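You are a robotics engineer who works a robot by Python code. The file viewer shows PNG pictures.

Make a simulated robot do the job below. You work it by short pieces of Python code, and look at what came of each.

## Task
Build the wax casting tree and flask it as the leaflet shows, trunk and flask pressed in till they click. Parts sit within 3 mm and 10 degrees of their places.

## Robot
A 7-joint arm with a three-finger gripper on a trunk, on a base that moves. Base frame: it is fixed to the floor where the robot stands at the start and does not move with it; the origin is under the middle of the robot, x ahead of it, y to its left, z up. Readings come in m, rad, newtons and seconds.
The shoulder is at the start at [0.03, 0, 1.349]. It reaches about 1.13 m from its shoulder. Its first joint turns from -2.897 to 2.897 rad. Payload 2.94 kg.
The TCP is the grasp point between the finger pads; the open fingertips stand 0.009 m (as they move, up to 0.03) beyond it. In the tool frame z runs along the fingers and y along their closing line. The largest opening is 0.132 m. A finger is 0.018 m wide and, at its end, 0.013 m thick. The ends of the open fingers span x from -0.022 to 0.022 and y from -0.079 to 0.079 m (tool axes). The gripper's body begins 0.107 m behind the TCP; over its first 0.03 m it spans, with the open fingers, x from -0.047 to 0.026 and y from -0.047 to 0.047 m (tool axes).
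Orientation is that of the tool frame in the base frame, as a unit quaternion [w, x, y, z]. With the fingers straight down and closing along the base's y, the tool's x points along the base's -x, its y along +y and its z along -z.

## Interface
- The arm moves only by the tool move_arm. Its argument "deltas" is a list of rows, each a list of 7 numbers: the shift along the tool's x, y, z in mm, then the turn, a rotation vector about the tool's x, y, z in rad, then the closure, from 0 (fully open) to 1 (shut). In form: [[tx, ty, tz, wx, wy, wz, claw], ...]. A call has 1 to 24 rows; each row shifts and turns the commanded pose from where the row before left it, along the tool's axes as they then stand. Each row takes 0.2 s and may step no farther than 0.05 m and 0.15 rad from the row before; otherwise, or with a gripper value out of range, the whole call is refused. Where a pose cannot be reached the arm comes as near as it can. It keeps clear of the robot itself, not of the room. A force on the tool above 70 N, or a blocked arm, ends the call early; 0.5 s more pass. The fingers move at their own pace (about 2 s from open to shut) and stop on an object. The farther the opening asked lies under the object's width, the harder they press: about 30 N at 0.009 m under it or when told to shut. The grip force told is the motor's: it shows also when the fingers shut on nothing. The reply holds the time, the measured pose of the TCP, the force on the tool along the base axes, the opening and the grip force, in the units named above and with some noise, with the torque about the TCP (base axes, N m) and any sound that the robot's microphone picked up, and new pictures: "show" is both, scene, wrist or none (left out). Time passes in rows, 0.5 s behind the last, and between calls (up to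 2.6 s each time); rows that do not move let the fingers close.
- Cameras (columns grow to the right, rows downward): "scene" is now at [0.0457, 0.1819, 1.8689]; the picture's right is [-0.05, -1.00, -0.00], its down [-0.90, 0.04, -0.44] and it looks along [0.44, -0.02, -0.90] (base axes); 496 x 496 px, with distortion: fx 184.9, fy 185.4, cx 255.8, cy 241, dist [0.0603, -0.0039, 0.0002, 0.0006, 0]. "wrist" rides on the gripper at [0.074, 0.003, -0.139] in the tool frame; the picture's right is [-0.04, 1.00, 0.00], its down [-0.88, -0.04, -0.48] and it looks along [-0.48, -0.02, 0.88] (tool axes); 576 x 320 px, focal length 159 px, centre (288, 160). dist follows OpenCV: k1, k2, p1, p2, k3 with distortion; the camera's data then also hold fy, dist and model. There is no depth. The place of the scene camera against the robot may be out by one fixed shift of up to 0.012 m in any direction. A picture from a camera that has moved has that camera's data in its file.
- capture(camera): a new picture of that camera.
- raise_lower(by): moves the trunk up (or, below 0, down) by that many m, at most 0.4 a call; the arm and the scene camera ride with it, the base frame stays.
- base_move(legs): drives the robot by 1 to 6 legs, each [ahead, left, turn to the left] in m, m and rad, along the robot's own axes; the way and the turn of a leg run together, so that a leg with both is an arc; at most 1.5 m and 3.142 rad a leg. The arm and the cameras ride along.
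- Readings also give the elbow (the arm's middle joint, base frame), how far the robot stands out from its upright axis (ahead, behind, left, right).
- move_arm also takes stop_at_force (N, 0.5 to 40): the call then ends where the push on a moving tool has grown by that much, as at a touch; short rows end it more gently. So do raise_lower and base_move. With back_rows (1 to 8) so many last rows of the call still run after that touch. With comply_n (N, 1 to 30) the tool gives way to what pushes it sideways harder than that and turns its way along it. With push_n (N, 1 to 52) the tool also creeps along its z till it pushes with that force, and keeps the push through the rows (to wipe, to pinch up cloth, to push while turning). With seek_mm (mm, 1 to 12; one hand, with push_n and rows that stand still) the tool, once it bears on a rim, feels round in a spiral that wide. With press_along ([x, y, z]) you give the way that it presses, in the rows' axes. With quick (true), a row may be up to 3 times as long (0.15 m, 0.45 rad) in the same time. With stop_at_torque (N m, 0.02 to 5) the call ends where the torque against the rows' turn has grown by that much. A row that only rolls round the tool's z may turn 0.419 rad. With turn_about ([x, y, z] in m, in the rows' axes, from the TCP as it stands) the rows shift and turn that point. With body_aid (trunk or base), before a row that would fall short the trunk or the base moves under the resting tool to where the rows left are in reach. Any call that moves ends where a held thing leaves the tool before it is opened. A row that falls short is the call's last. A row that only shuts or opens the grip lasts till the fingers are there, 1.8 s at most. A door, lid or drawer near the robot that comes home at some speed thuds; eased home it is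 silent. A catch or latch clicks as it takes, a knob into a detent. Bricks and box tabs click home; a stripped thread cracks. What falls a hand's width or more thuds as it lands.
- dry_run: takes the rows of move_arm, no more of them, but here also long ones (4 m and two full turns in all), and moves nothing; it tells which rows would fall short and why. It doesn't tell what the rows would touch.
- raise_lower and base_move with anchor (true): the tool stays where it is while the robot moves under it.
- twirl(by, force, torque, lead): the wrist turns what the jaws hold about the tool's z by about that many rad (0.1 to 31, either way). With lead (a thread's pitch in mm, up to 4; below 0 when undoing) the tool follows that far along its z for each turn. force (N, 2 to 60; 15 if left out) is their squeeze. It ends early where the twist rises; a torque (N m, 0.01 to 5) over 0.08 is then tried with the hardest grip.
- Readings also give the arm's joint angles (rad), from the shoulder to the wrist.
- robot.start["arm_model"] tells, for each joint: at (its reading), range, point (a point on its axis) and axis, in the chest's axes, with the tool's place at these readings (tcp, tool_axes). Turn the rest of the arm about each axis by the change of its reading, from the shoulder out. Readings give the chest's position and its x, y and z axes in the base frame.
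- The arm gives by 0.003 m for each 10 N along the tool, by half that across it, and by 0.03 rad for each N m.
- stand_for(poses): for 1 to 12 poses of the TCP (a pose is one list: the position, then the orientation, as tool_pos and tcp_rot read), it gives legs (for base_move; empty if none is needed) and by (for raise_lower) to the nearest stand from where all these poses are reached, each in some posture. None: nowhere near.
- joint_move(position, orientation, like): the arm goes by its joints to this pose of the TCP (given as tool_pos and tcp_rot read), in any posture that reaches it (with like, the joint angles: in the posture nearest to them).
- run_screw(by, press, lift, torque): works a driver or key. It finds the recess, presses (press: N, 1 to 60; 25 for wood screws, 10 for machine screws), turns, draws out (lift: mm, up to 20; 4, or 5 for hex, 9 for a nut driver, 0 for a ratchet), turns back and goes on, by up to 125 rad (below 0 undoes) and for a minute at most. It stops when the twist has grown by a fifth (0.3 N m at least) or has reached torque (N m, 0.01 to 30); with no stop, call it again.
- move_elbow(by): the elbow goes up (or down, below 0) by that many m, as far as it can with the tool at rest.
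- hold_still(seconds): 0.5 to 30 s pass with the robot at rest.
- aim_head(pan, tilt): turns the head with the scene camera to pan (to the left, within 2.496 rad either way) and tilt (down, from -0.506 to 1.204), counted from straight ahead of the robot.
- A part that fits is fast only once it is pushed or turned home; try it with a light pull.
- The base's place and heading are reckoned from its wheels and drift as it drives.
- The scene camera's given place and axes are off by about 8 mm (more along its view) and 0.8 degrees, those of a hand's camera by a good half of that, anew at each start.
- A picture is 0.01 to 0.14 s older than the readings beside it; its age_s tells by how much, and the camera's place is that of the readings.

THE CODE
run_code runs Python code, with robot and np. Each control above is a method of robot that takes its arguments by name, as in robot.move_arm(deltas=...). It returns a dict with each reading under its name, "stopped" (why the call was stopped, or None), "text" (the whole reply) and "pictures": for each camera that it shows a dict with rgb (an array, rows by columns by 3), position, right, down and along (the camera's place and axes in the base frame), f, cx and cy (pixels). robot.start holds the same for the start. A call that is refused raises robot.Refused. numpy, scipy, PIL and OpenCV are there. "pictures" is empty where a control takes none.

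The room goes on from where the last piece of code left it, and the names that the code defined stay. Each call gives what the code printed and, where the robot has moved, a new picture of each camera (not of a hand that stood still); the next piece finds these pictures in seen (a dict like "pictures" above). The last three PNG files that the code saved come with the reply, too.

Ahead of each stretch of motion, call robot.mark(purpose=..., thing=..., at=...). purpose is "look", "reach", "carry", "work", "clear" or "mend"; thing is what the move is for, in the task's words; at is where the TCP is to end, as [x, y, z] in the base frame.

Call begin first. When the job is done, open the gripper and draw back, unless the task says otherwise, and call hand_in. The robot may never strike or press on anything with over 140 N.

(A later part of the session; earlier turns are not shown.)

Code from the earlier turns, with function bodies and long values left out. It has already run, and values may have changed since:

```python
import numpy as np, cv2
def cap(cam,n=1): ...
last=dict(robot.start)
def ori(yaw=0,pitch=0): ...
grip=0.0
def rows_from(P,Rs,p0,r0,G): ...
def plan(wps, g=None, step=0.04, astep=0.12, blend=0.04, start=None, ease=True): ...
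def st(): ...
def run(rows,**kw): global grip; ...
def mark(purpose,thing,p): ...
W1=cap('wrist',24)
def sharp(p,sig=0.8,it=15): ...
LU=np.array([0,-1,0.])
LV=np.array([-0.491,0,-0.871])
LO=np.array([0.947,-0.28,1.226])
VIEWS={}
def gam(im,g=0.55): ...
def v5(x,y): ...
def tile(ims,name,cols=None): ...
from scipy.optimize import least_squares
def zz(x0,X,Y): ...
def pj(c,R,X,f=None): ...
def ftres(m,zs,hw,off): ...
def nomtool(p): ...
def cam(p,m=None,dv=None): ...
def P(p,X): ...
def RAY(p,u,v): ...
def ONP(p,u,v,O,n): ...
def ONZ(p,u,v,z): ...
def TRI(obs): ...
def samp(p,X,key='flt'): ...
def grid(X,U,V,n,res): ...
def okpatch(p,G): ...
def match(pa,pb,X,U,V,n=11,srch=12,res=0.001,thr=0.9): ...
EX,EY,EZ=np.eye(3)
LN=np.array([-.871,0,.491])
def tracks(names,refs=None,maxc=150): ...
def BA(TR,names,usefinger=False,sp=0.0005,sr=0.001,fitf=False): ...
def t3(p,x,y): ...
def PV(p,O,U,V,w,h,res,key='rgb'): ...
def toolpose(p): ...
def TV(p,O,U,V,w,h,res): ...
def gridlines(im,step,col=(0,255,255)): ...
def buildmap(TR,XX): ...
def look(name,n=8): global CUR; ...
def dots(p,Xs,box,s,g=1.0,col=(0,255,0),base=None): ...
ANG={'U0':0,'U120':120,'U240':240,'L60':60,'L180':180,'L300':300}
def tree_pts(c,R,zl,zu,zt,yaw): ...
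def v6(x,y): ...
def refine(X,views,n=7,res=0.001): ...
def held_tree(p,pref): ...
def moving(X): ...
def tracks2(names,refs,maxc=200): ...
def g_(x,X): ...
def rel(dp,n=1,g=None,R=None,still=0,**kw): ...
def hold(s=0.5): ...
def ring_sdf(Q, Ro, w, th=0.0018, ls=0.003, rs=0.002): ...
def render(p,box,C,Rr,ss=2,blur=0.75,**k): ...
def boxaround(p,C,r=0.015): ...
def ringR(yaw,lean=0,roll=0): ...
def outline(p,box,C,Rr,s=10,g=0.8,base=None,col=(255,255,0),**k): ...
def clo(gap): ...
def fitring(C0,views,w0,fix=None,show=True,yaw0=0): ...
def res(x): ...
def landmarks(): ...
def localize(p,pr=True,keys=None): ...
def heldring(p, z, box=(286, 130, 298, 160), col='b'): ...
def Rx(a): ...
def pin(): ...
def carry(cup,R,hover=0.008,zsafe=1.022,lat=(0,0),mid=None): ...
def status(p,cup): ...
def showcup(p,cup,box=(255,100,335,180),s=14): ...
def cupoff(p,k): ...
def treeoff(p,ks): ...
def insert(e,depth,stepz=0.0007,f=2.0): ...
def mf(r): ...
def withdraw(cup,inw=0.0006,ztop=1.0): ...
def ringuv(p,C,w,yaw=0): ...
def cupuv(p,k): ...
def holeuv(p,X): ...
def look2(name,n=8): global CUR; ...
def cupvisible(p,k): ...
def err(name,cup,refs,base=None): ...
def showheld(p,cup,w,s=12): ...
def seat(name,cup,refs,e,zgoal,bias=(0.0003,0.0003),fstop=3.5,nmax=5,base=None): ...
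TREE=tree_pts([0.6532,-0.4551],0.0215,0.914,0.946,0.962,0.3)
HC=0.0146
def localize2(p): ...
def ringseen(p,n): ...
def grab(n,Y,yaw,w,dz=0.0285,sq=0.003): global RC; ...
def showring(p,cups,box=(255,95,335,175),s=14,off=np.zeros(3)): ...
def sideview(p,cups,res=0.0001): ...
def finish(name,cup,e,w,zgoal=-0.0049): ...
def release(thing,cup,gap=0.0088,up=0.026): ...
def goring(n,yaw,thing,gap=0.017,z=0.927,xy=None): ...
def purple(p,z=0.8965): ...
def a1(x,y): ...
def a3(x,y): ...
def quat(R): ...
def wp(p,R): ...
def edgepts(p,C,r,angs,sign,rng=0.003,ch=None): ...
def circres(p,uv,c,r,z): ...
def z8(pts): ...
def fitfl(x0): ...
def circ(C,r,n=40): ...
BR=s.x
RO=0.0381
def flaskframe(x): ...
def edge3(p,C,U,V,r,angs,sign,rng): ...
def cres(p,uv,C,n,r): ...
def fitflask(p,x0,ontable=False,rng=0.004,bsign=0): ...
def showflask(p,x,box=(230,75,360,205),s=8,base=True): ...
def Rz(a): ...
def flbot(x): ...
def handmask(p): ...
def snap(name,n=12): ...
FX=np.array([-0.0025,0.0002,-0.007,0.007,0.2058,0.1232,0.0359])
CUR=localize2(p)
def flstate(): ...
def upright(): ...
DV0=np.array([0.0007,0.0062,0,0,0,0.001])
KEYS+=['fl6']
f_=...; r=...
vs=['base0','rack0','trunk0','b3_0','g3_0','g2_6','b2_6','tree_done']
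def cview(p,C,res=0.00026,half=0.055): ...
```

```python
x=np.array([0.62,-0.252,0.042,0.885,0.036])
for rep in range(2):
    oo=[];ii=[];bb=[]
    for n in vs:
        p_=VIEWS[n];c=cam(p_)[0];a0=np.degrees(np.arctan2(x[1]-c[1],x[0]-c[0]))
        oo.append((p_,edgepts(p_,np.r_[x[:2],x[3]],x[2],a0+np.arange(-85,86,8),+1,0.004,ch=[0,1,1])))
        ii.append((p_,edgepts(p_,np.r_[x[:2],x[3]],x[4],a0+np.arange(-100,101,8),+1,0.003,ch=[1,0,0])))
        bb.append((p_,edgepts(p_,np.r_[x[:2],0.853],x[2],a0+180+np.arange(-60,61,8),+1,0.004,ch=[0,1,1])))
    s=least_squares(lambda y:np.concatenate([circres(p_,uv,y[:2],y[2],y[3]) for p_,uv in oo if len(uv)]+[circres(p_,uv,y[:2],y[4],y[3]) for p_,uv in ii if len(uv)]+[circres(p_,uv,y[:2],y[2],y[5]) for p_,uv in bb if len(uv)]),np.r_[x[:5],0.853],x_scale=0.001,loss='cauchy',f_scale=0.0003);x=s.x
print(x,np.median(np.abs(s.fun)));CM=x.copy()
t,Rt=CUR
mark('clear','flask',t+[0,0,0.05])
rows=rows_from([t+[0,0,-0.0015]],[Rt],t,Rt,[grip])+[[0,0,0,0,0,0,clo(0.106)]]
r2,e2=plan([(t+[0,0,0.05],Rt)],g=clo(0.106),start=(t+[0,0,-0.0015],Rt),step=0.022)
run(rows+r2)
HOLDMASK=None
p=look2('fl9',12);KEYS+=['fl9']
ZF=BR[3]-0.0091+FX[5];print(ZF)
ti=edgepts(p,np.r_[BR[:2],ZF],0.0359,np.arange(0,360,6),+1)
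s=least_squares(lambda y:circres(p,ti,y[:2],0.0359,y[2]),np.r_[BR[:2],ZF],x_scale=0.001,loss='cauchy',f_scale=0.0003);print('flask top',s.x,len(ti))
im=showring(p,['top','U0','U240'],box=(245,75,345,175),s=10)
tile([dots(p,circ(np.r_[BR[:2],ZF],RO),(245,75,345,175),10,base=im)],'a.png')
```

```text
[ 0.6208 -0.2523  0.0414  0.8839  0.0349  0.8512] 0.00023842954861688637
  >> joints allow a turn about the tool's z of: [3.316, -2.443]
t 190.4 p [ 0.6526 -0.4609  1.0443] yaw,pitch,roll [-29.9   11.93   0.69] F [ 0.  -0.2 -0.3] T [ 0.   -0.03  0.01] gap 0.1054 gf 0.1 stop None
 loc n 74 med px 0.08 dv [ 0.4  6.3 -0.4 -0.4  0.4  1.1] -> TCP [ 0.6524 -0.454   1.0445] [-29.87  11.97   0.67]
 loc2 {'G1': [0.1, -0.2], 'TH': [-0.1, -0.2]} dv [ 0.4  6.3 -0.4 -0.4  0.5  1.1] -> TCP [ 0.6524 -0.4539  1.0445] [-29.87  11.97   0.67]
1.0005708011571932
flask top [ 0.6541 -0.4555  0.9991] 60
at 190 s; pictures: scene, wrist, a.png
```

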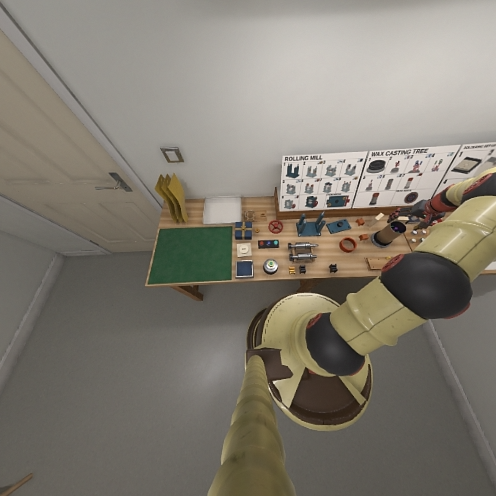

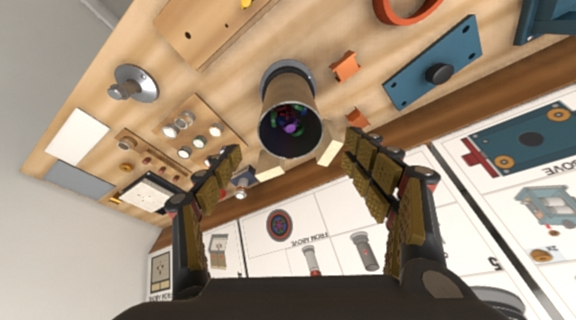

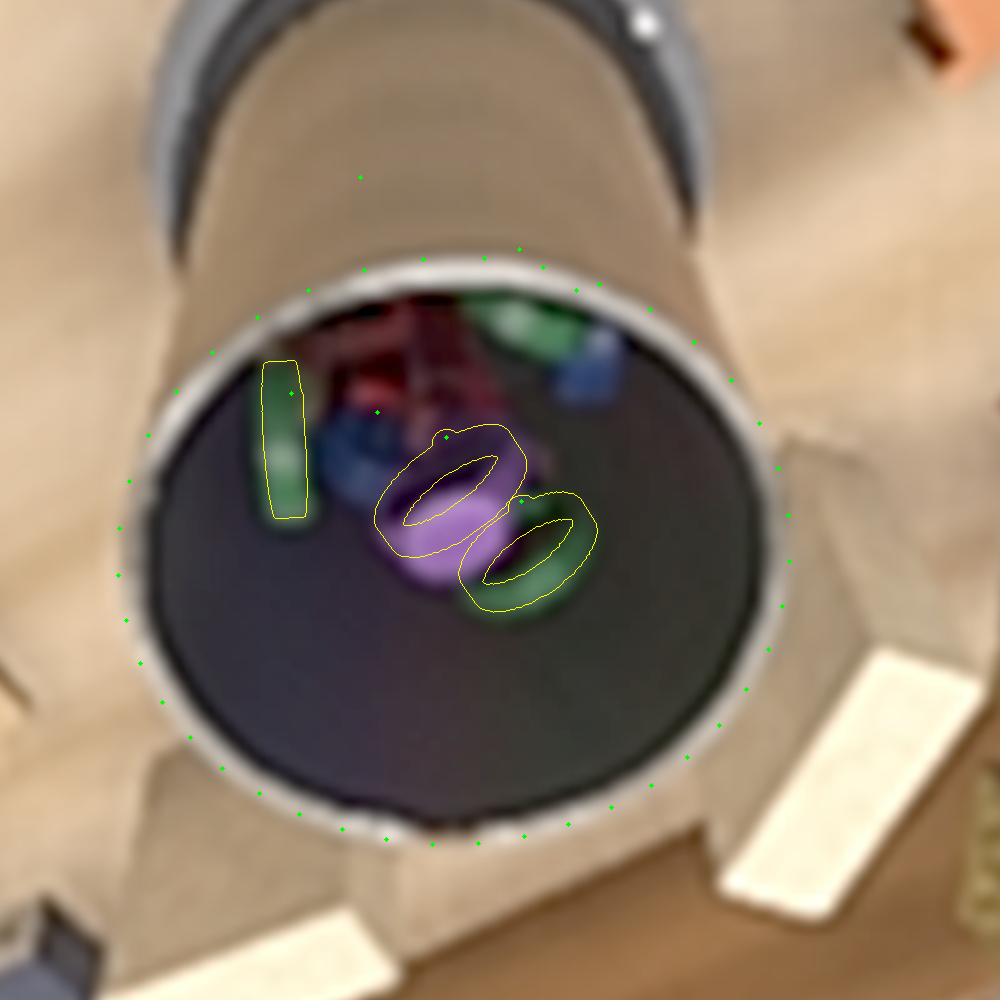

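```python
Rg=ori(-30);G=np.r_[CM[:2],0.887]
mark('reach','collar',G)
rows,end=plan([((0.628,-0.29,1.045),ori(-30,3)),(G+[0,0,0.07],Rg),(G+[0,0,0.024],Rg)],g=clo(0.104),start=CUR,step=0.035,blend=0.05)
print(robot.dry_run(deltas=rows)['text']);run(rows)
p=look2('c0',12);KEYS+=['c0']
def fitcollar(p,x0):
    x=np.array(x0);c=cam(p)[0];a0=np.degrees(np.arctan2(x[1]-c[1],x[0]-c[0]))
    for rep in range(2):
        oo=edgepts(p,np.r_[x[:2],x[3]],x[2],a0+np.arange(-85,86,5),+1,0.003,ch=[0,1,1]);ii=edgepts(p,np.r_[x[:2],x[3]],x[4],a0+np.arange(-100,101,5),+1,0.003,ch=[1,0,0])
        i2=edgepts(p,np.r_[x[:2],x[3]],x[4],a0+180+np.arange(-60,61,5),-1,0.003,ch=[0,1,1]);bb=edgepts(p,np.r_[x[:2],0.853],x[2],a0+180+np.arange(-50,51,5),+1,0.003,ch=[0,1,1])
        s=least_squares(lambda y:np.r_[circres(p,oo,y[:2],y[2],y[3]),circres(p,ii,y[:2],y[4],y[3]),circres(p,i2,y[:2],y[4],y[3]),circres(p,bb,y[:2],y[2],0.853),(y[3]-0.885)*1.0],x[:5],x_scale=0.001,loss='soft_l1',f_scale=0.0003);x=s.x
    print(' collar',x,np.median(np.abs(s.fun)));return x
CM2=fitcollar(p,CM)
tile([dots(p,circ(np.r_[CM2[:2],CM2[3]],CM2[2])+circ(np.r_[CM2[:2],CM2[3]],CM2[4]),(230,90,360,205),8,.8)],'a.png')
```

```text
every row is in reach
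  >> joints allow a turn about the tool's z of: [3.142, -2.793]
t 192.8 p [ 0.6188 -0.2619  0.9128] yaw,pitch,roll [-30.11  -0.09  -0.24] F [-0.6 -0.1  0.8] T [ 0.02 -0.02  0.04] gap 0.1054 gf 0.1 stop None
 loc n 15 med px 0.20 dv [ 1.7  4.3  0.9 -0.8  0.3 -0.4] -> TCP [ 0.62   -0.2567  0.9131] [-30.13  -0.28  -0.2 ]
 loc2 {'B1': [-0.0, -0.0], 'B2': [0.1, -0.1], 'B3': [0.0, 0.0], 'G2': [0.0, -0.1], 'G3': [0.1, -0.1], 'TH': [-0.2, -0.0]} dv [ 1.5  5.3  1.1 -1.2  0.1 -0.8] -> TCP [ 0.6199 -0.2557  0.9132] [-30.15  -0.25  -0.21]
 collar [ 0.6197 -0.2519  0.0401  0.8883  0.0336] 0.00027169120590392337
at 193 s; pictures: scene, wrist, a.png
```

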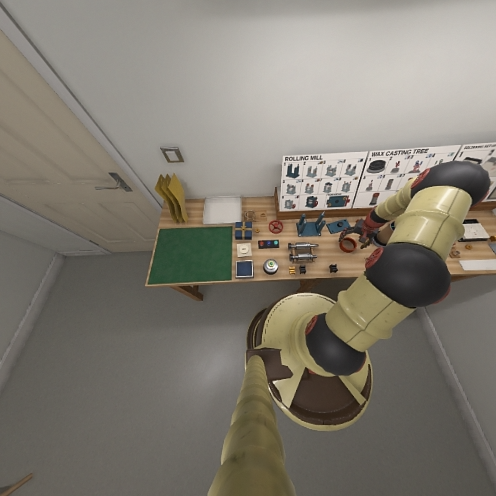

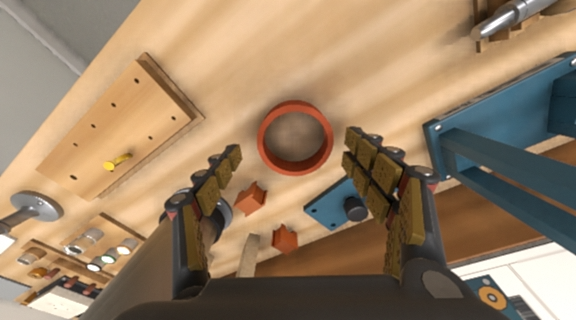

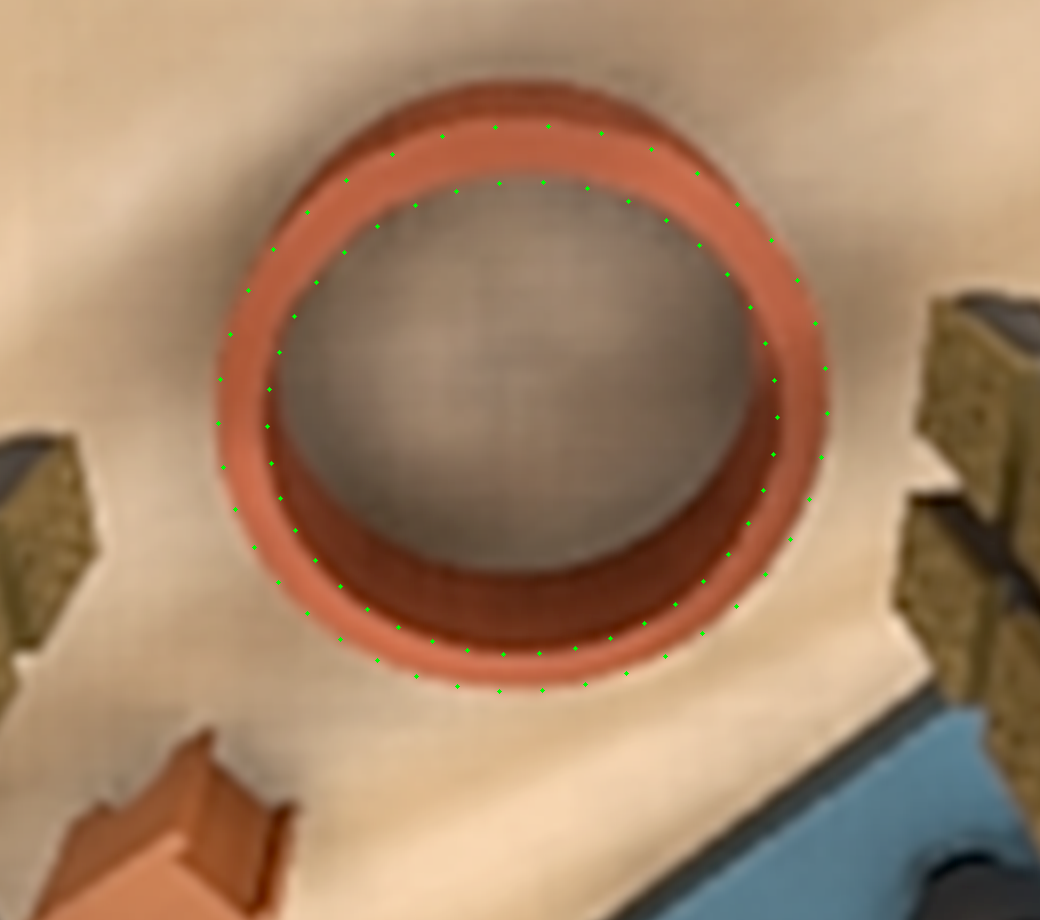

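```python
G=np.array([0.6205,-0.2526,0.886])
rows,end=plan([(G,Rg)],g=clo(0.098),start=CUR,step=0.012)
rows+=[[0,0,0,0,0,0,clo(0.098)]]+[[0,0,0,0,0,0,clo(0.077)]]*3
r=run(rows);mf(r)
pc=look2('c1',12)
tile([dots(pc,circ(np.r_[CM[:2],0.885],last['finger_gap']/2),(230,90,360,205),8,.8)],'a.png')
```

```text
>> mean force: [0.11, -0.45, 0.41]
  >> joints allow a turn about the tool's z of: [3.142, -2.793]
t 195.1 p [ 0.6219 -0.2579  0.8846] yaw,pitch,roll [-30.11   0.01  -0.11] F [ 0.  -0.6  0.4] T [-0.07  0.05  0.01] gap 0.0833 gf 18.7 stop None
 mean F bench [-0.03 -0.46  0.41] tool [-0.2  -0.42 -0.41]
 loc n 24 med px 0.09 dv [ 1.2  6.1 -0.2 -1.8 -0.8 -1.4] -> TCP [ 0.622  -0.2516  0.8839] [-30.14  -0.13  -0.07]
 loc2 {'B1': [0.0, 0.0], 'B2': [0.1, -0.1], 'B3': [-0.1, -0.0], 'G1': [0.2, 0.3], 'G2': [0.0, 0.1], 'G3': [0.1, -0.1], 'TH': [-0.6, -0.1]} dv [ 1.2  6.1 -0.2 -1.8 -0.6 -1.4] -> TCP [ 0.622  -0.2516  0.8839] [-30.14  -0.14  -0.08]
at 195 s; pictures: scene, wrist, a.png
```

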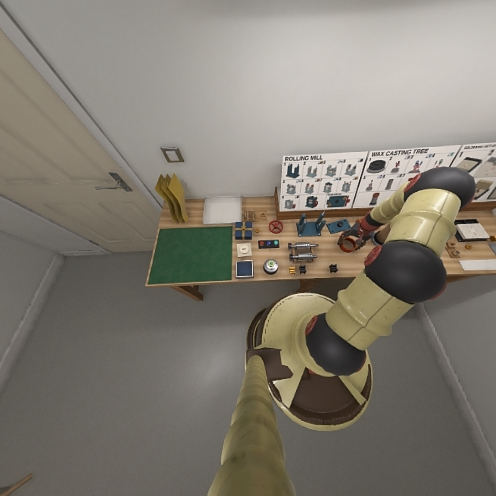

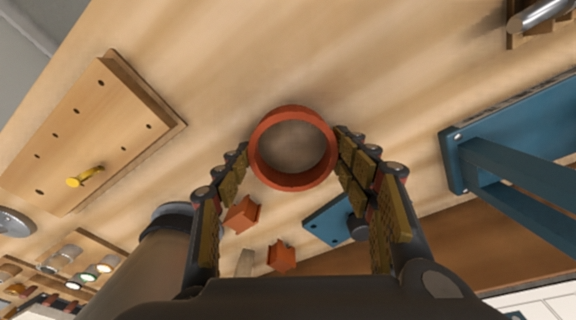

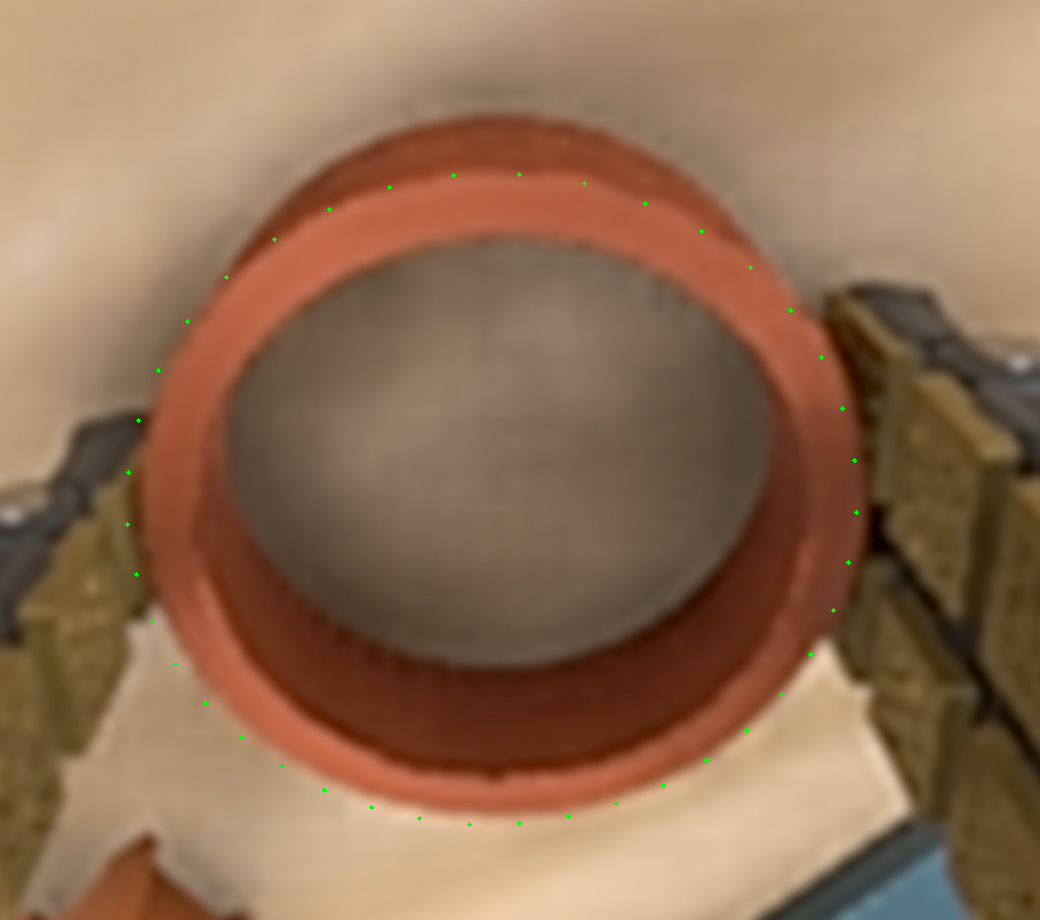

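```python
def z8b(pts): return np.array([[230+x/8-.5,90+y/8-.5] for x,y in pts])
oo=z8b([(500,172),(141,510),(868,490),(495,814)]);bb=z8b([(495,114)])
s=least_squares(lambda y:np.r_[circres(pc,oo,y[:2],0.0417,y[2]),circres(pc,bb,y[:2],0.0417,0.8525)],[.621,-.252,.884],x_scale=0.001);print(s.x,s.fun)
t,Rt=CUR;CB=Rt.T@(np.r_[s.x[:2],0.8525]-t);CT=Rt.T@(s.x-t);print(CB,CT)
FTOP=np.array([0.6535,-0.4553,1.0]);R=Rt.copy();tg=FTOP+[0,0,0.006]-R@CB
mark('carry','collar',tg-[0,0,0.018])
r1=rows_from([t+[0,0,0.006]],[Rt],t,Rt,[grip])
r2,end=plan([(t+[0,-0.005,0.07],Rt),(np.r_[t[:2]+[0.008,-0.055],1.068],R),(np.r_[tg[:2],1.068],R),(tg,R)],start=(t+[0,0,0.006],Rt),step=0.033,blend=0.05)
rows=r1+r2;d=robot.dry_run(deltas=rows)['text'];print(len(rows),d)
if 'every row' in d and np.abs(CB[:2]).max()<0.003:
    run(rows)
    HOLDMASK=np.int32([(246,150),(262,112),(292,100),(322,112),(340,150),(325,195),(260,195)])
    p=look2('c2',12);KEYS+=['c2'];t,Rt=CUR;print('collar bottom - flask top',(t+Rt@CB-FTOP)*1000)
    im=dots(p,circ(t+Rt@CT,0.0417),(230,70,360,205),8,.7)
    tile([dots(p,circ(FTOP,0.0359),(230,70,360,205),8,col=(255,255,0),base=im)],'a.png')
```

```text
[ 0.6215 -0.251   0.8834] [-0.0004  0.0002  0.0002 -0.0002  0.0001]
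[0.0006 0.0003 0.0314] [0.0007 0.0003 0.0006]
14 every row is in reach
  >> joints allow a turn about the tool's z of: [3.316, -2.618]
t 198.4 p [ 0.6523 -0.4616  1.0374] yaw,pitch,roll [-30.11  -0.11  -0.01] F [-0.2  0.6  0.1] T [-0.01 -0.02  0.03] gap 0.0833 gf 18.8 stop None
 loc n 60 med px 0.08 dv [-0.   6.2 -0.8 -1.1 -0.3  0.9] -> TCP [ 0.6527 -0.454   1.0371] [-30.07  -0.24  -0.01]
 loc2 {'B1': [0.2, -0.0], 'B2': [0.2, 0.1], 'G1': [0.0, 0.0], 'TH': [0.1, -0.0]} dv [ 0.   6.3 -0.9 -1.3 -0.2  0.8] -> TCP [ 0.6528 -0.4539  1.0371] [-30.08  -0.24  -0.02]
collar bottom - flask top [-1.1697  2.0876  5.6577]
at 198 s; pictures: scene, wrist, a.png
```

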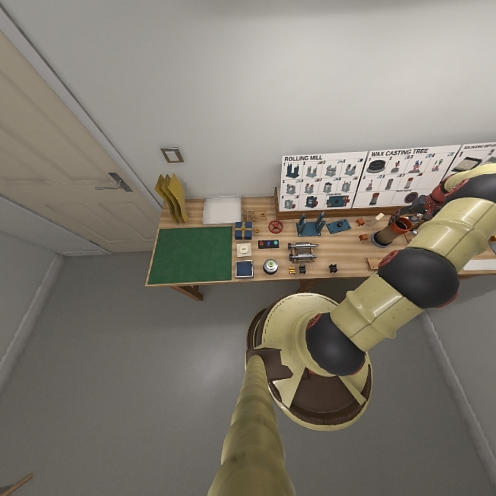

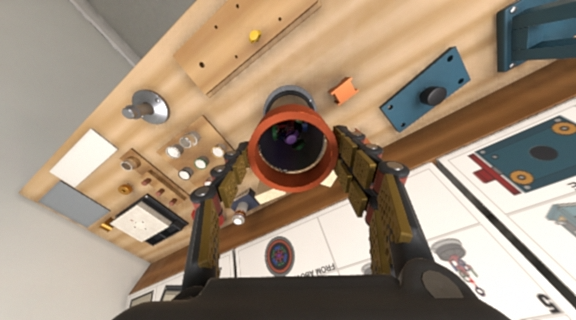

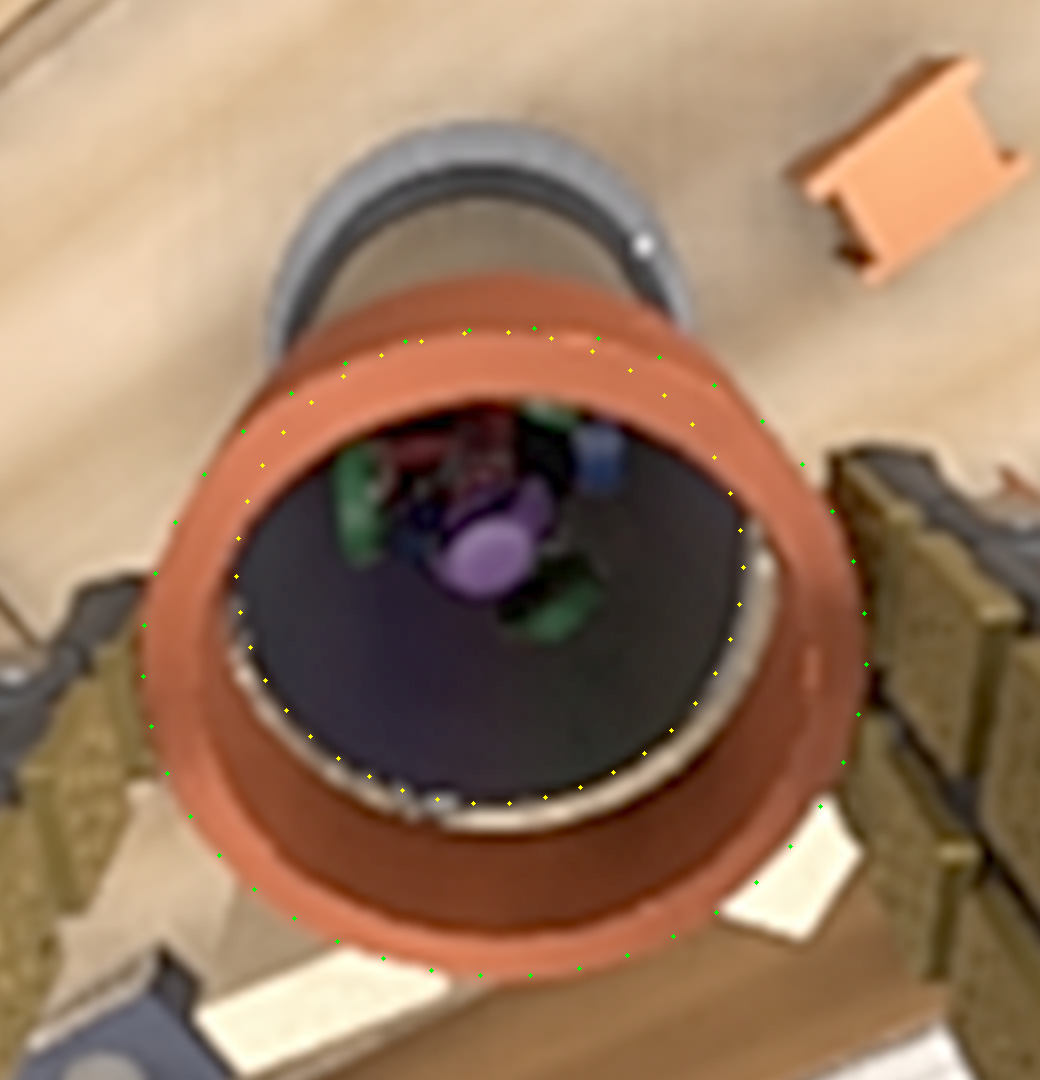

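```python
t,Rt=CUR;e=t+Rt@CB-FTOP
zs=np.r_[0.001,0.0025,np.arange(0.004,0.0205,0.0015)]
rows=rows_from([t+np.r_[-0.85*e[:2],-z] for z in zs],[Rt]*len(zs),t,Rt,[grip]*len(zs))+[[0,0,0,0,0,0,grip]]*3
r=run(rows,stop_at_force=4)
if 'mean force' in r: mf(r)
p=look2('c3',12);t,Rt=CUR;print('collar bottom - flask top',(t+Rt@CB-FTOP)*1000)
im=dots(p,circ(t+Rt@CT,0.0417),(230,70,360,205),8,.7)
tile([dots(p,circ(FTOP,0.0359),(230,70,360,205),8,col=(255,255,0),base=im)],'a.png')
```

```text
>> joints allow a turn about the tool's z of: [3.316, -2.618]
  >> heard: pop
  >> stopped in row 14: the force on the tool changed by as much as was asked; the commanded pose now lies on the row's line, as far along as the tool got
t 201.7 p [ 0.6547 -0.4627  1.0199] yaw,pitch,roll [-30.11  -0.23  -0.02] F [-1.4  0.5 -0.6] T [ 0.01  0.01 -0.01] gap 0.0833 gf 18.5 stop stopped in row 14: the force on the tool changed by as much as was asked; the commanded pose now lies on the row's line, as far along as the tool got
 loc n 60 med px 0.05 dv [ 0.2  7.2 -0.6 -0.6  0.   0.4] -> TCP [ 0.6544 -0.4563  1.0209] [-30.11  -0.32   0.03]
 loc2 {'B1': [0.3, 0.0], 'B2': [0.2, 0.1], 'G1': [0.2, 0.1], 'TH': [0.2, 0.1]} dv [ 0.3  7.3 -0.6 -0.8 -0.   0.3] -> TCP [ 0.6544 -0.4562  1.0209] [-30.11  -0.31   0.02]
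collar bottom - flask top [  0.4473  -0.2092 -10.5544]
at 202 s; pictures: scene, wrist, a.png
```

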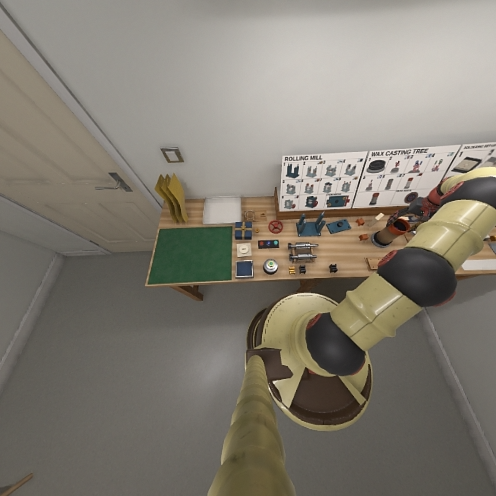

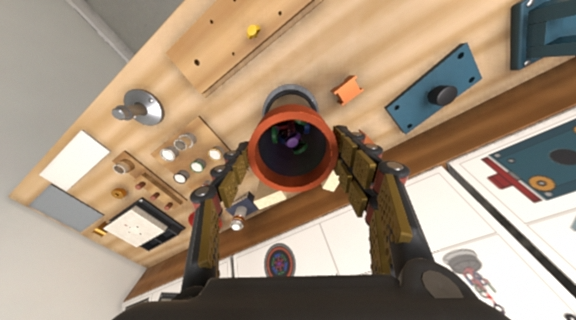

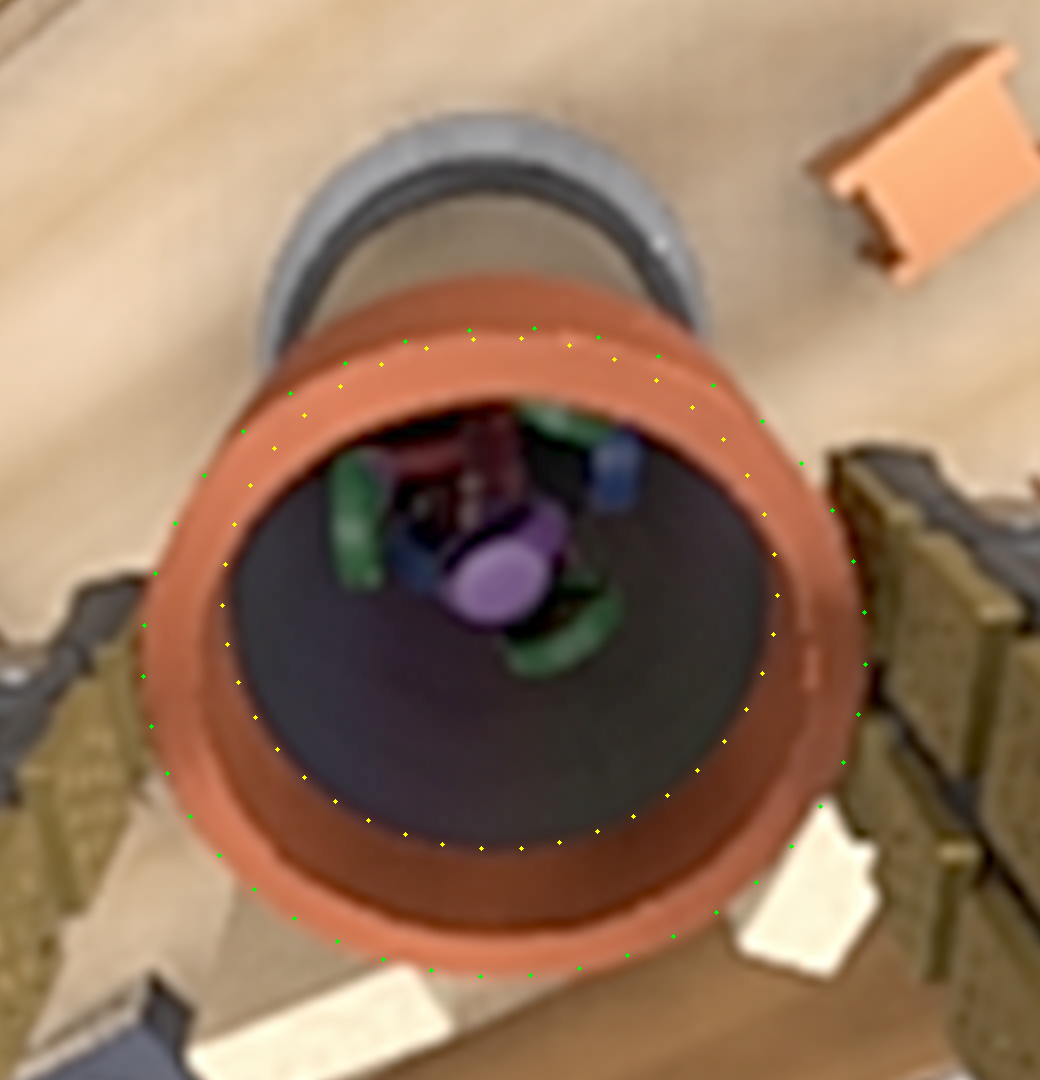

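```python
t,Rt=CUR
mark('work','collar',t+[0,0,-0.002])
zs=np.arange(0.001,0.0095,0.001)
rows=rows_from([t+[-0.0002,0.0001,-z] for z in zs],[Rt]*len(zs),t,Rt,[grip]*len(zs))+[[0,0,0,0,0,0,grip]]*4
r=run(rows,stop_at_force=18)
if 'mean force' in r: mf(r)
p=look2('c4',12);t,Rt=CUR;print('collar bottom - flask top',(t+Rt@CB-FTOP)*1000)
im=dots(p,circ(t+Rt@CT,0.0417),(230,70,360,205),8,.7)
for k in ('top','U0','U240','U120'): im=outline(p,(230,70,360,205),TREE[k]+[0,0,HC],ringR(ANG.get(k,0)),s=8,base=im,Ro=0.0102,w=0.004)
tile([im],'a.png')
```

```text
>> mean force: [-4.64, 3.39, 17.46]
  >> joints allow a turn about the tool's z of: [3.316, -2.618]
  >> stopped in row 13: the force on the tool changed by as much as was asked; the commanded pose now lies on the row's line, as far along as the tool got
t 205.1 p [ 0.6549 -0.4629  1.0197] yaw,pitch,roll [-30.11  -0.24   0.09] F [-1.6  1.5  1.4] T [-0.02 -0.07 -0.01] gap 0.0833 gf 18.6 stop stopped in row 13: the force on the tool changed by as much as was asked; the commanded pose now lies on the row's line, as far along as the tool got
 mean F bench [-3.38  4.65 17.46] tool [  5.35   2.33 -17.43]
 loc n 61 med px 0.05 dv [-0.   6.2  0.5 -0.1  0.9  1.7] -> TCP [ 0.6545 -0.4564  1.0206] [-30.08  -0.31   0.14]
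 loc2 {'B1': [0.2, -0.1], 'B2': [0.3, 0.1], 'G1': [0.0, -0.0], 'TH': [0.1, -0.1]} dv [ 0.   6.3  0.5 -0.2  0.9  1.6] -> TCP [ 0.6546 -0.4564  1.0206] [-30.08  -0.31   0.14]
collar bottom - flask top [  0.596   -0.3125 -10.8139]
at 205 s; pictures: scene, wrist, a.png
```

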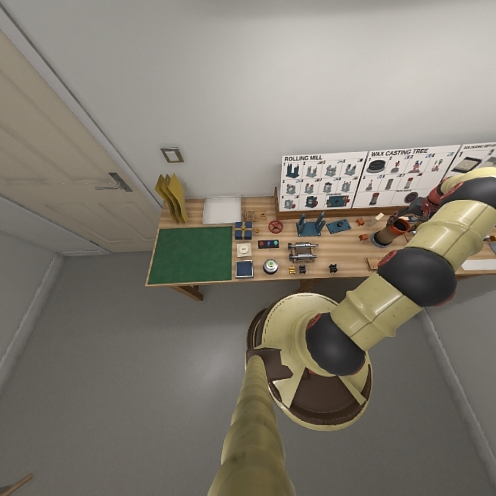

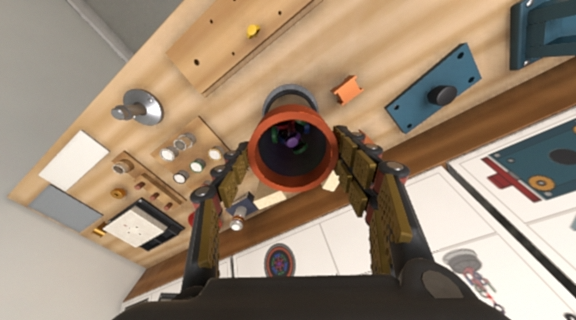

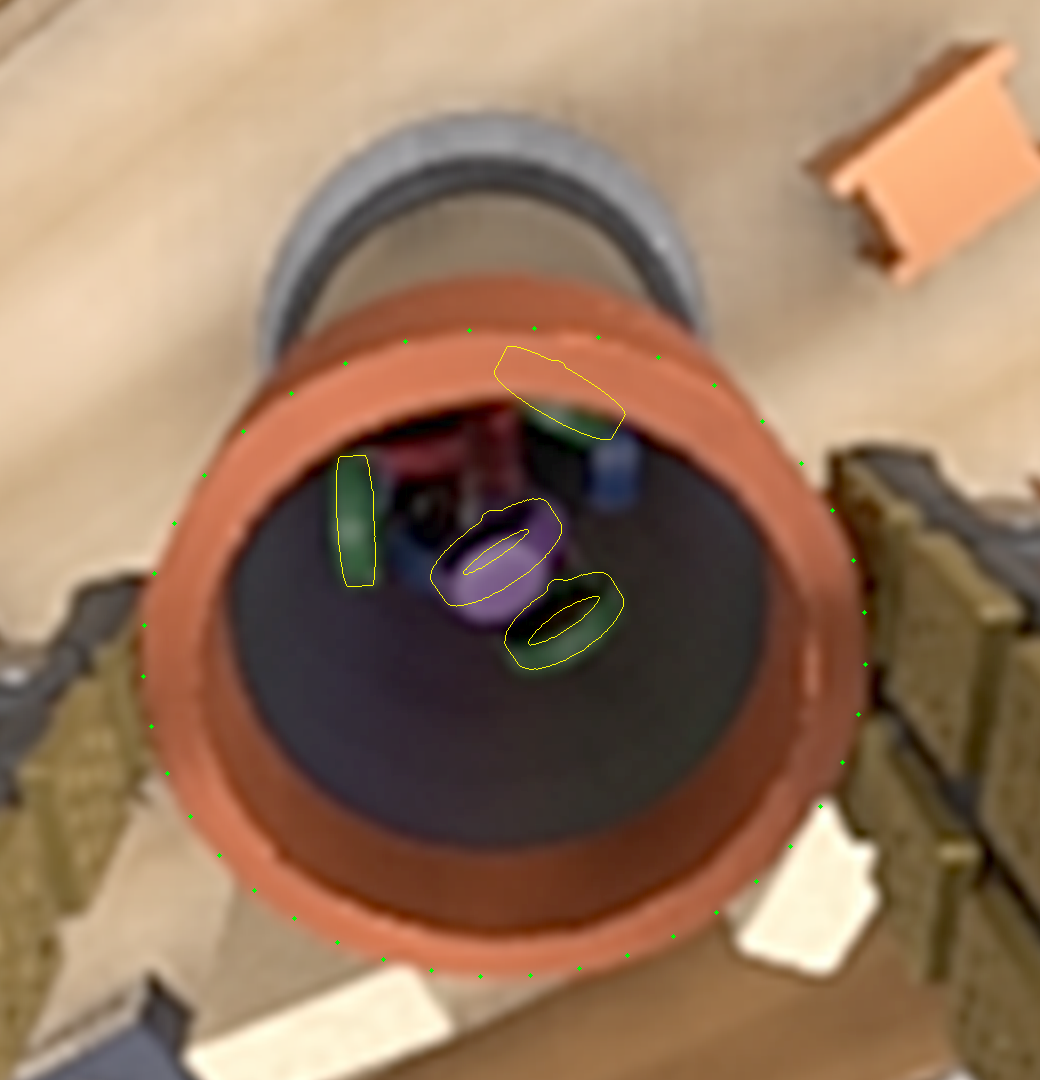

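```python
t,Rt=CUR;Rg=Rt.copy();HOME=np.array([0.622,-0.2516,0.8839])
mark('mend','collar',HOME)
r1=rows_from([t+[-0.0003,0.0003,z] for z in (0.002,0.005,0.009,0.015)],[Rt]*4,t,Rt,[grip]*4)
r2,end=plan([(t+[0,0,0.045],Rt),(np.r_[HOME[:2]+[0.008,-0.055],1.066],Rt),(HOME+[0,0,0.07],Rt),(HOME+[0,0,0.006],Rt)],start=(t+[-0.0003,0.0003,0.015],Rt),step=0.033,blend=0.04)
r=run(r1+r2)
p=look2('c5',8);t,Rt=CUR
zs=np.arange(0.0015,t[2]-HOME[2]+0.003,0.0015)
r=run(rows_from([t+[0,0,-z] for z in zs],[Rt]*len(zs),t,Rt,[grip]*len(zs))+[[0,0,0,0,0,0,grip]]*2,stop_at_force=3)
p=look2('c6',8)
```

```text
>> joints allow a turn about the tool's z of: [3.142, -2.793]
  >> heard: snap
t 208.9 p [ 0.6231 -0.2568  0.8883] yaw,pitch,roll [-30.11  -0.11  -0.01] F [-0.4  0.3 -0.7] T [ 0.01 -0.01  0.01] gap 0.0833 gf 18.3 stop None
 loc n 26 med px 0.11 dv [ 0.4  5.4  0.8  0.4 -0.9 -1.2] -> TCP [ 0.6224 -0.2514  0.8876] [-30.17  -0.05   0.06]
 loc2 {'B1': [-0.0, 0.0], 'B2': [0.1, 0.0], 'B3': [-0.1, 0.0], 'G1': [-0.3, -0.1], 'G2': [0.0, 0.0], 'G3': [0.2, -0.0], 'TH': [-0.2, 0.0]} dv [ 0.3  5.4  1.   0.7 -0.3 -1. ] -> TCP [ 0.6223 -0.2514  0.8878] [-30.16  -0.09   0.06]
  >> mean force: [-0.09, 0.67, -0.43]
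  >> joints allow a turn about the tool's z of: [3.142, -2.793]
t 210.2 p [ 0.6202 -0.2591  0.885 ] yaw,pitch,roll [-30.11  -0.11  -0.01] F [ 0.1 -0.3 -0.7] T [-0.02 -0.05  0.03] gap 0.0833 gf 18.5 stop None
 loc n 24 med px 0.11 dv [ 0.1  5.8 -1.2  1.7 -0.3  0.8] -> TCP [ 0.6214 -0.2526  0.884 ] [-30.16  -0.09   0.06]
 loc2 {'B1': [-0.2, -0.1], 'B2': [0.1, -0.1], 'B3': [-0.0, 0.1], 'G1': [-0.2, 0.2], 'G2': [-0.0, -0.0], 'G3': [0.2, -0.1], 'TH': [-0.3, 0.0]} dv [ 0.   5.8 -1.   2.1  0.5  0.9] -> TCP [ 0.6214 -0.2526  0.8842] [-30.15  -0.14   0.06]
at 210 s; pictures: scene, wrist
```

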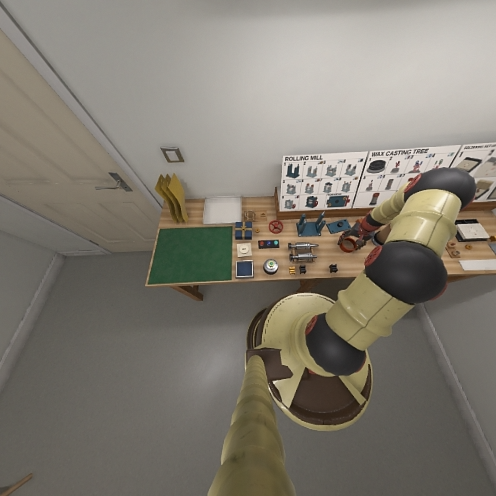

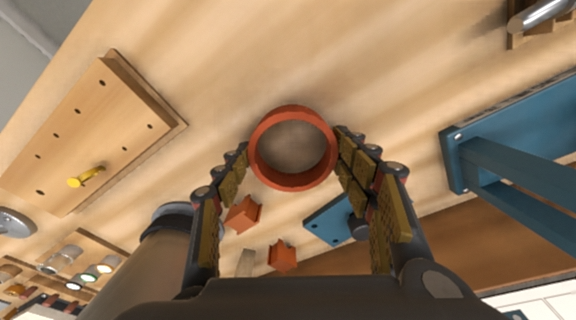

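```python
t,Rt=CUR;HOMEC=t+Rt@CB
G=np.r_[FTOP[:2],0.998]
mark('mend','flask',G)
rows=[[0,0,0,0,0,0,clo(0.104)]]
r2,end=plan([(t+[0,0,0.07],Rt),(np.r_[t[:2]+[0.008,-0.05],1.052],Rt),(np.r_[G[:2],1.052],Rt),(G,Rt)],g=clo(0.1),start=CUR,step=0.035,blend=0.04)
run(rows+r2);HOLDMASK=None
p=look2('fl10',12);t,Rt=CUR
def flasktop(p):
    ti=edgepts(p,FTOP,0.0359,np.arange(0,360,6),+1)
    s=least_squares(lambda y:circres(p,ti,y[:2],y[2],1.0),np.r_[FTOP[:2],0.0359],x_scale=0.001,loss='cauchy',f_scale=0.0003);t,Rt=toolpose(p)
    print(' flask top',s.x,'in tool',Rt.T@(np.r_[s.x[:2],1.0]-t));return np.r_[s.x[:2],1.0]
Y=flasktop(p)
im=showring(p,['top','U0','U240','U120'],box=(240,95,350,195),s=9)
tile([dots(p,circ(FTOP,RO),(240,95,350,195),9,base=im)],'a.png')
```

```text
>> joints allow a turn about the tool's z of: [3.316, -2.618]
t 214.2 p [ 0.6546 -0.4633  0.9968] yaw,pitch,roll [-30.22  -0.23  -0.02] F [ 0.3 -1.7  0.6] T [ 0.02 -0.01 -0.01] gap 0.0996 gf 0.0 stop None
 loc n 58 med px 0.05 dv [ 0.1  6.6 -0.3 -0.7 -0.2  0.2] -> TCP [ 0.6547 -0.4561  0.9971] [-30.11  -0.35   0.09]
 loc2 {'B1': [0.3, 0.2], 'G1': [0.1, -0.0], 'TH': [-0.1, -0.1]} dv [ 0.1  6.7 -0.3 -0.8 -0.2  0.2] -> TCP [ 0.6548 -0.456   0.9971] [-30.11  -0.34   0.09]
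 flask top [ 0.6534 -0.4553  0.036 ] in tool [ 0.0015 -0.0001 -0.0029]
at 214 s; pictures: scene, wrist, a.png
```

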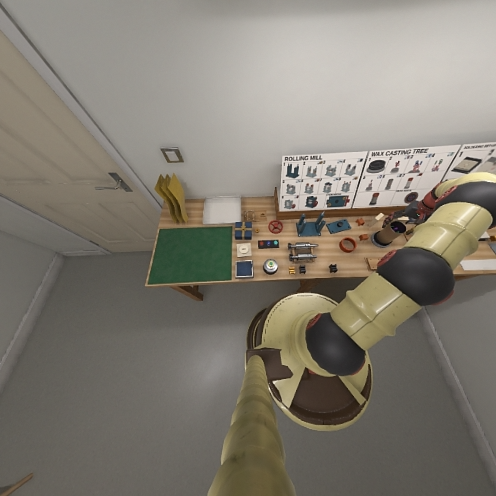

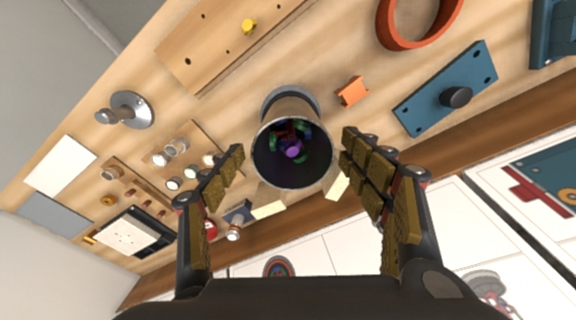

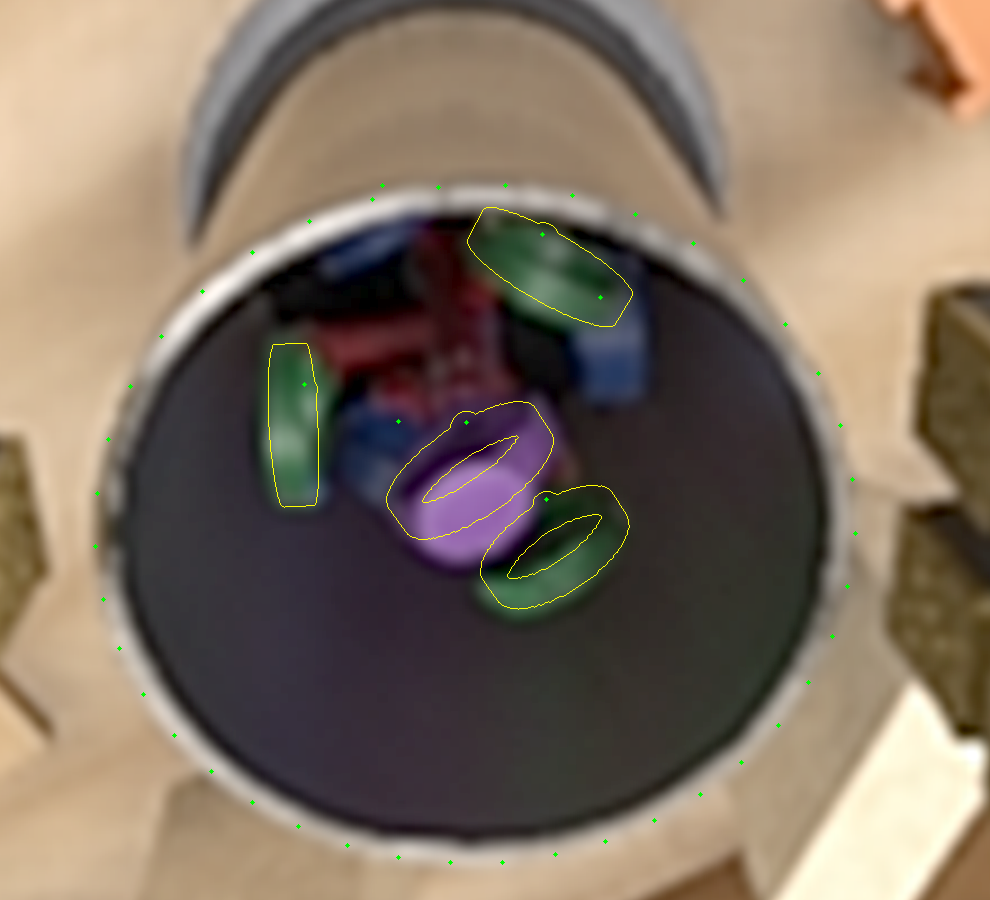

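```python
mark('work','flask',CUR[0]);z0=CUR[0][2]
r=run([[0,0,0,0,0,0,clo(0.082)]]+[[0,0,0,0,0,0,clo(0.072)]]*4);f_=mf(r)
p=look2('fl11');z0=CUR[0][2];flasktop(p)
for i in range(6):
    if f_[2]<-6.0 or 'heard' in r['text'] or np.linalg.norm(f_[:2])>3.5 or CUR[0][2]-z0>0.0012: break
    r=rel(np.r_[f_[:2]*0.00012,min(0.0012,max(0.0003,(f_[2]+6.8)/3500))],1,still=3);f_=mf(r)
    p=snap('fl11',6);p['dv']=DV0.copy();CUR=localize(p,pr=False);print(' rise mm %.2f'%((CUR[0][2]-z0)*1000))
flasktop(p)
```

```text
>> mean force: [-0.05, -0.31, 0.06]
  >> joints allow a turn about the tool's z of: [3.316, -2.618]
t 216.1 p [ 0.6555 -0.4624  0.9969] yaw,pitch,roll [-30.11   0.09   0.24] F [ 0.4 -0.9 -0.1] T [ 0.01  0.02 -0.03] gap 0.0757 gf 12.3 stop None
 mean F bench [-0.14 -0.28  0.06] tool [-0.02 -0.31 -0.06]
 loc n 70 med px 0.05 dv [ 0.4  6.3  0.4  1.2 -0.7  1. ] -> TCP [ 0.6551 -0.4565  0.996 ] [-30.14  -0.05   0.29]
 loc2 {'B1': [0.2, 0.1], 'G1': [0.1, 0.1], 'TH': [-0.0, -0.0]} dv [ 0.4  6.3  0.4  1.2 -0.8  1. ] -> TCP [ 0.6551 -0.4564  0.996 ] [-30.14  -0.05   0.29]
 flask top [ 0.6536 -0.4552  0.036 ] in tool [ 0.0019  0.0003 -0.004 ]
  >> mean force: [-0.07, -1.14, -2.69]
  >> joints allow a turn about the tool's z of: [3.316, -2.618]
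  >> heard: pop
t 217.1 p [ 0.6544 -0.4616  0.9986] yaw,pitch,roll [-29.99  -0.13   0.1 ] F [ 0.4 -0.9 -2.4] T [-0.02  0.01  0.03] gap 0.0757 gf 12.0 stop None
 mean F bench [-0.42 -1.06 -2.69] tool [-0.18 -1.14  2.68]
 rise mm 1.55
 flask top [ 0.6543 -0.4538  0.0365] in tool [ 0.0013  0.0004 -0.0025]
at 217 s; pictures: scene, wrist
```

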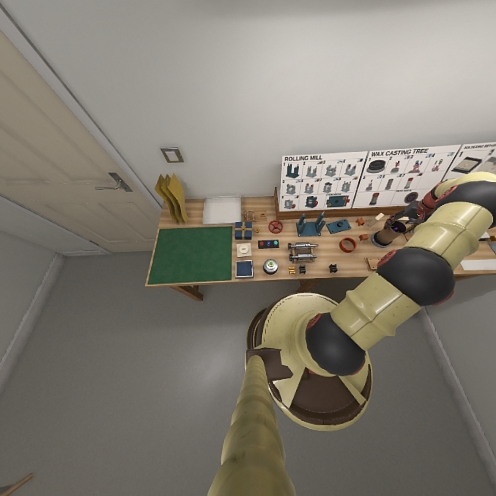

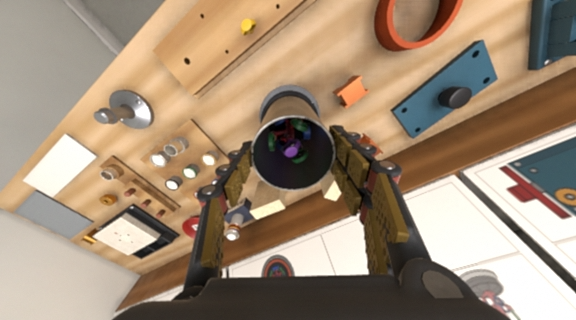

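```python
import inspect
print(HOLDMASK)
p=look2('w_now',8);ft=flasktop(p)
s=cap('scene',4)
from PIL import Image
Image.fromarray(p['rgb']).resize((1728,960),Image.LANCZOS).save('a.png')
Image.fromarray(s['rgb']).resize((1240,1240),Image.LANCZOS).save('b.png')
print(p['r']['text'])
```

```text
None
 loc n 69 med px 0.05 dv [ 0.2  6.5 -0.4  0.2  0.3  1.6] -> TCP [ 0.6552 -0.4547  0.9975] [-30.03  -0.16   0.05]
 loc2 {'B1': [0.3, 0.0], 'G1': [0.1, -0.0], 'TH': [-0.1, -0.1]} dv [ 0.3  6.5 -0.4  0.2  0.3  1.6] -> TCP [ 0.6552 -0.4547  0.9975] [-30.03  -0.16   0.05]
 flask top [ 0.6543 -0.4537  0.0365] in tool [ 0.0013  0.0004 -0.0025]
taken
at 217 s; pictures: a.png, b.png
```

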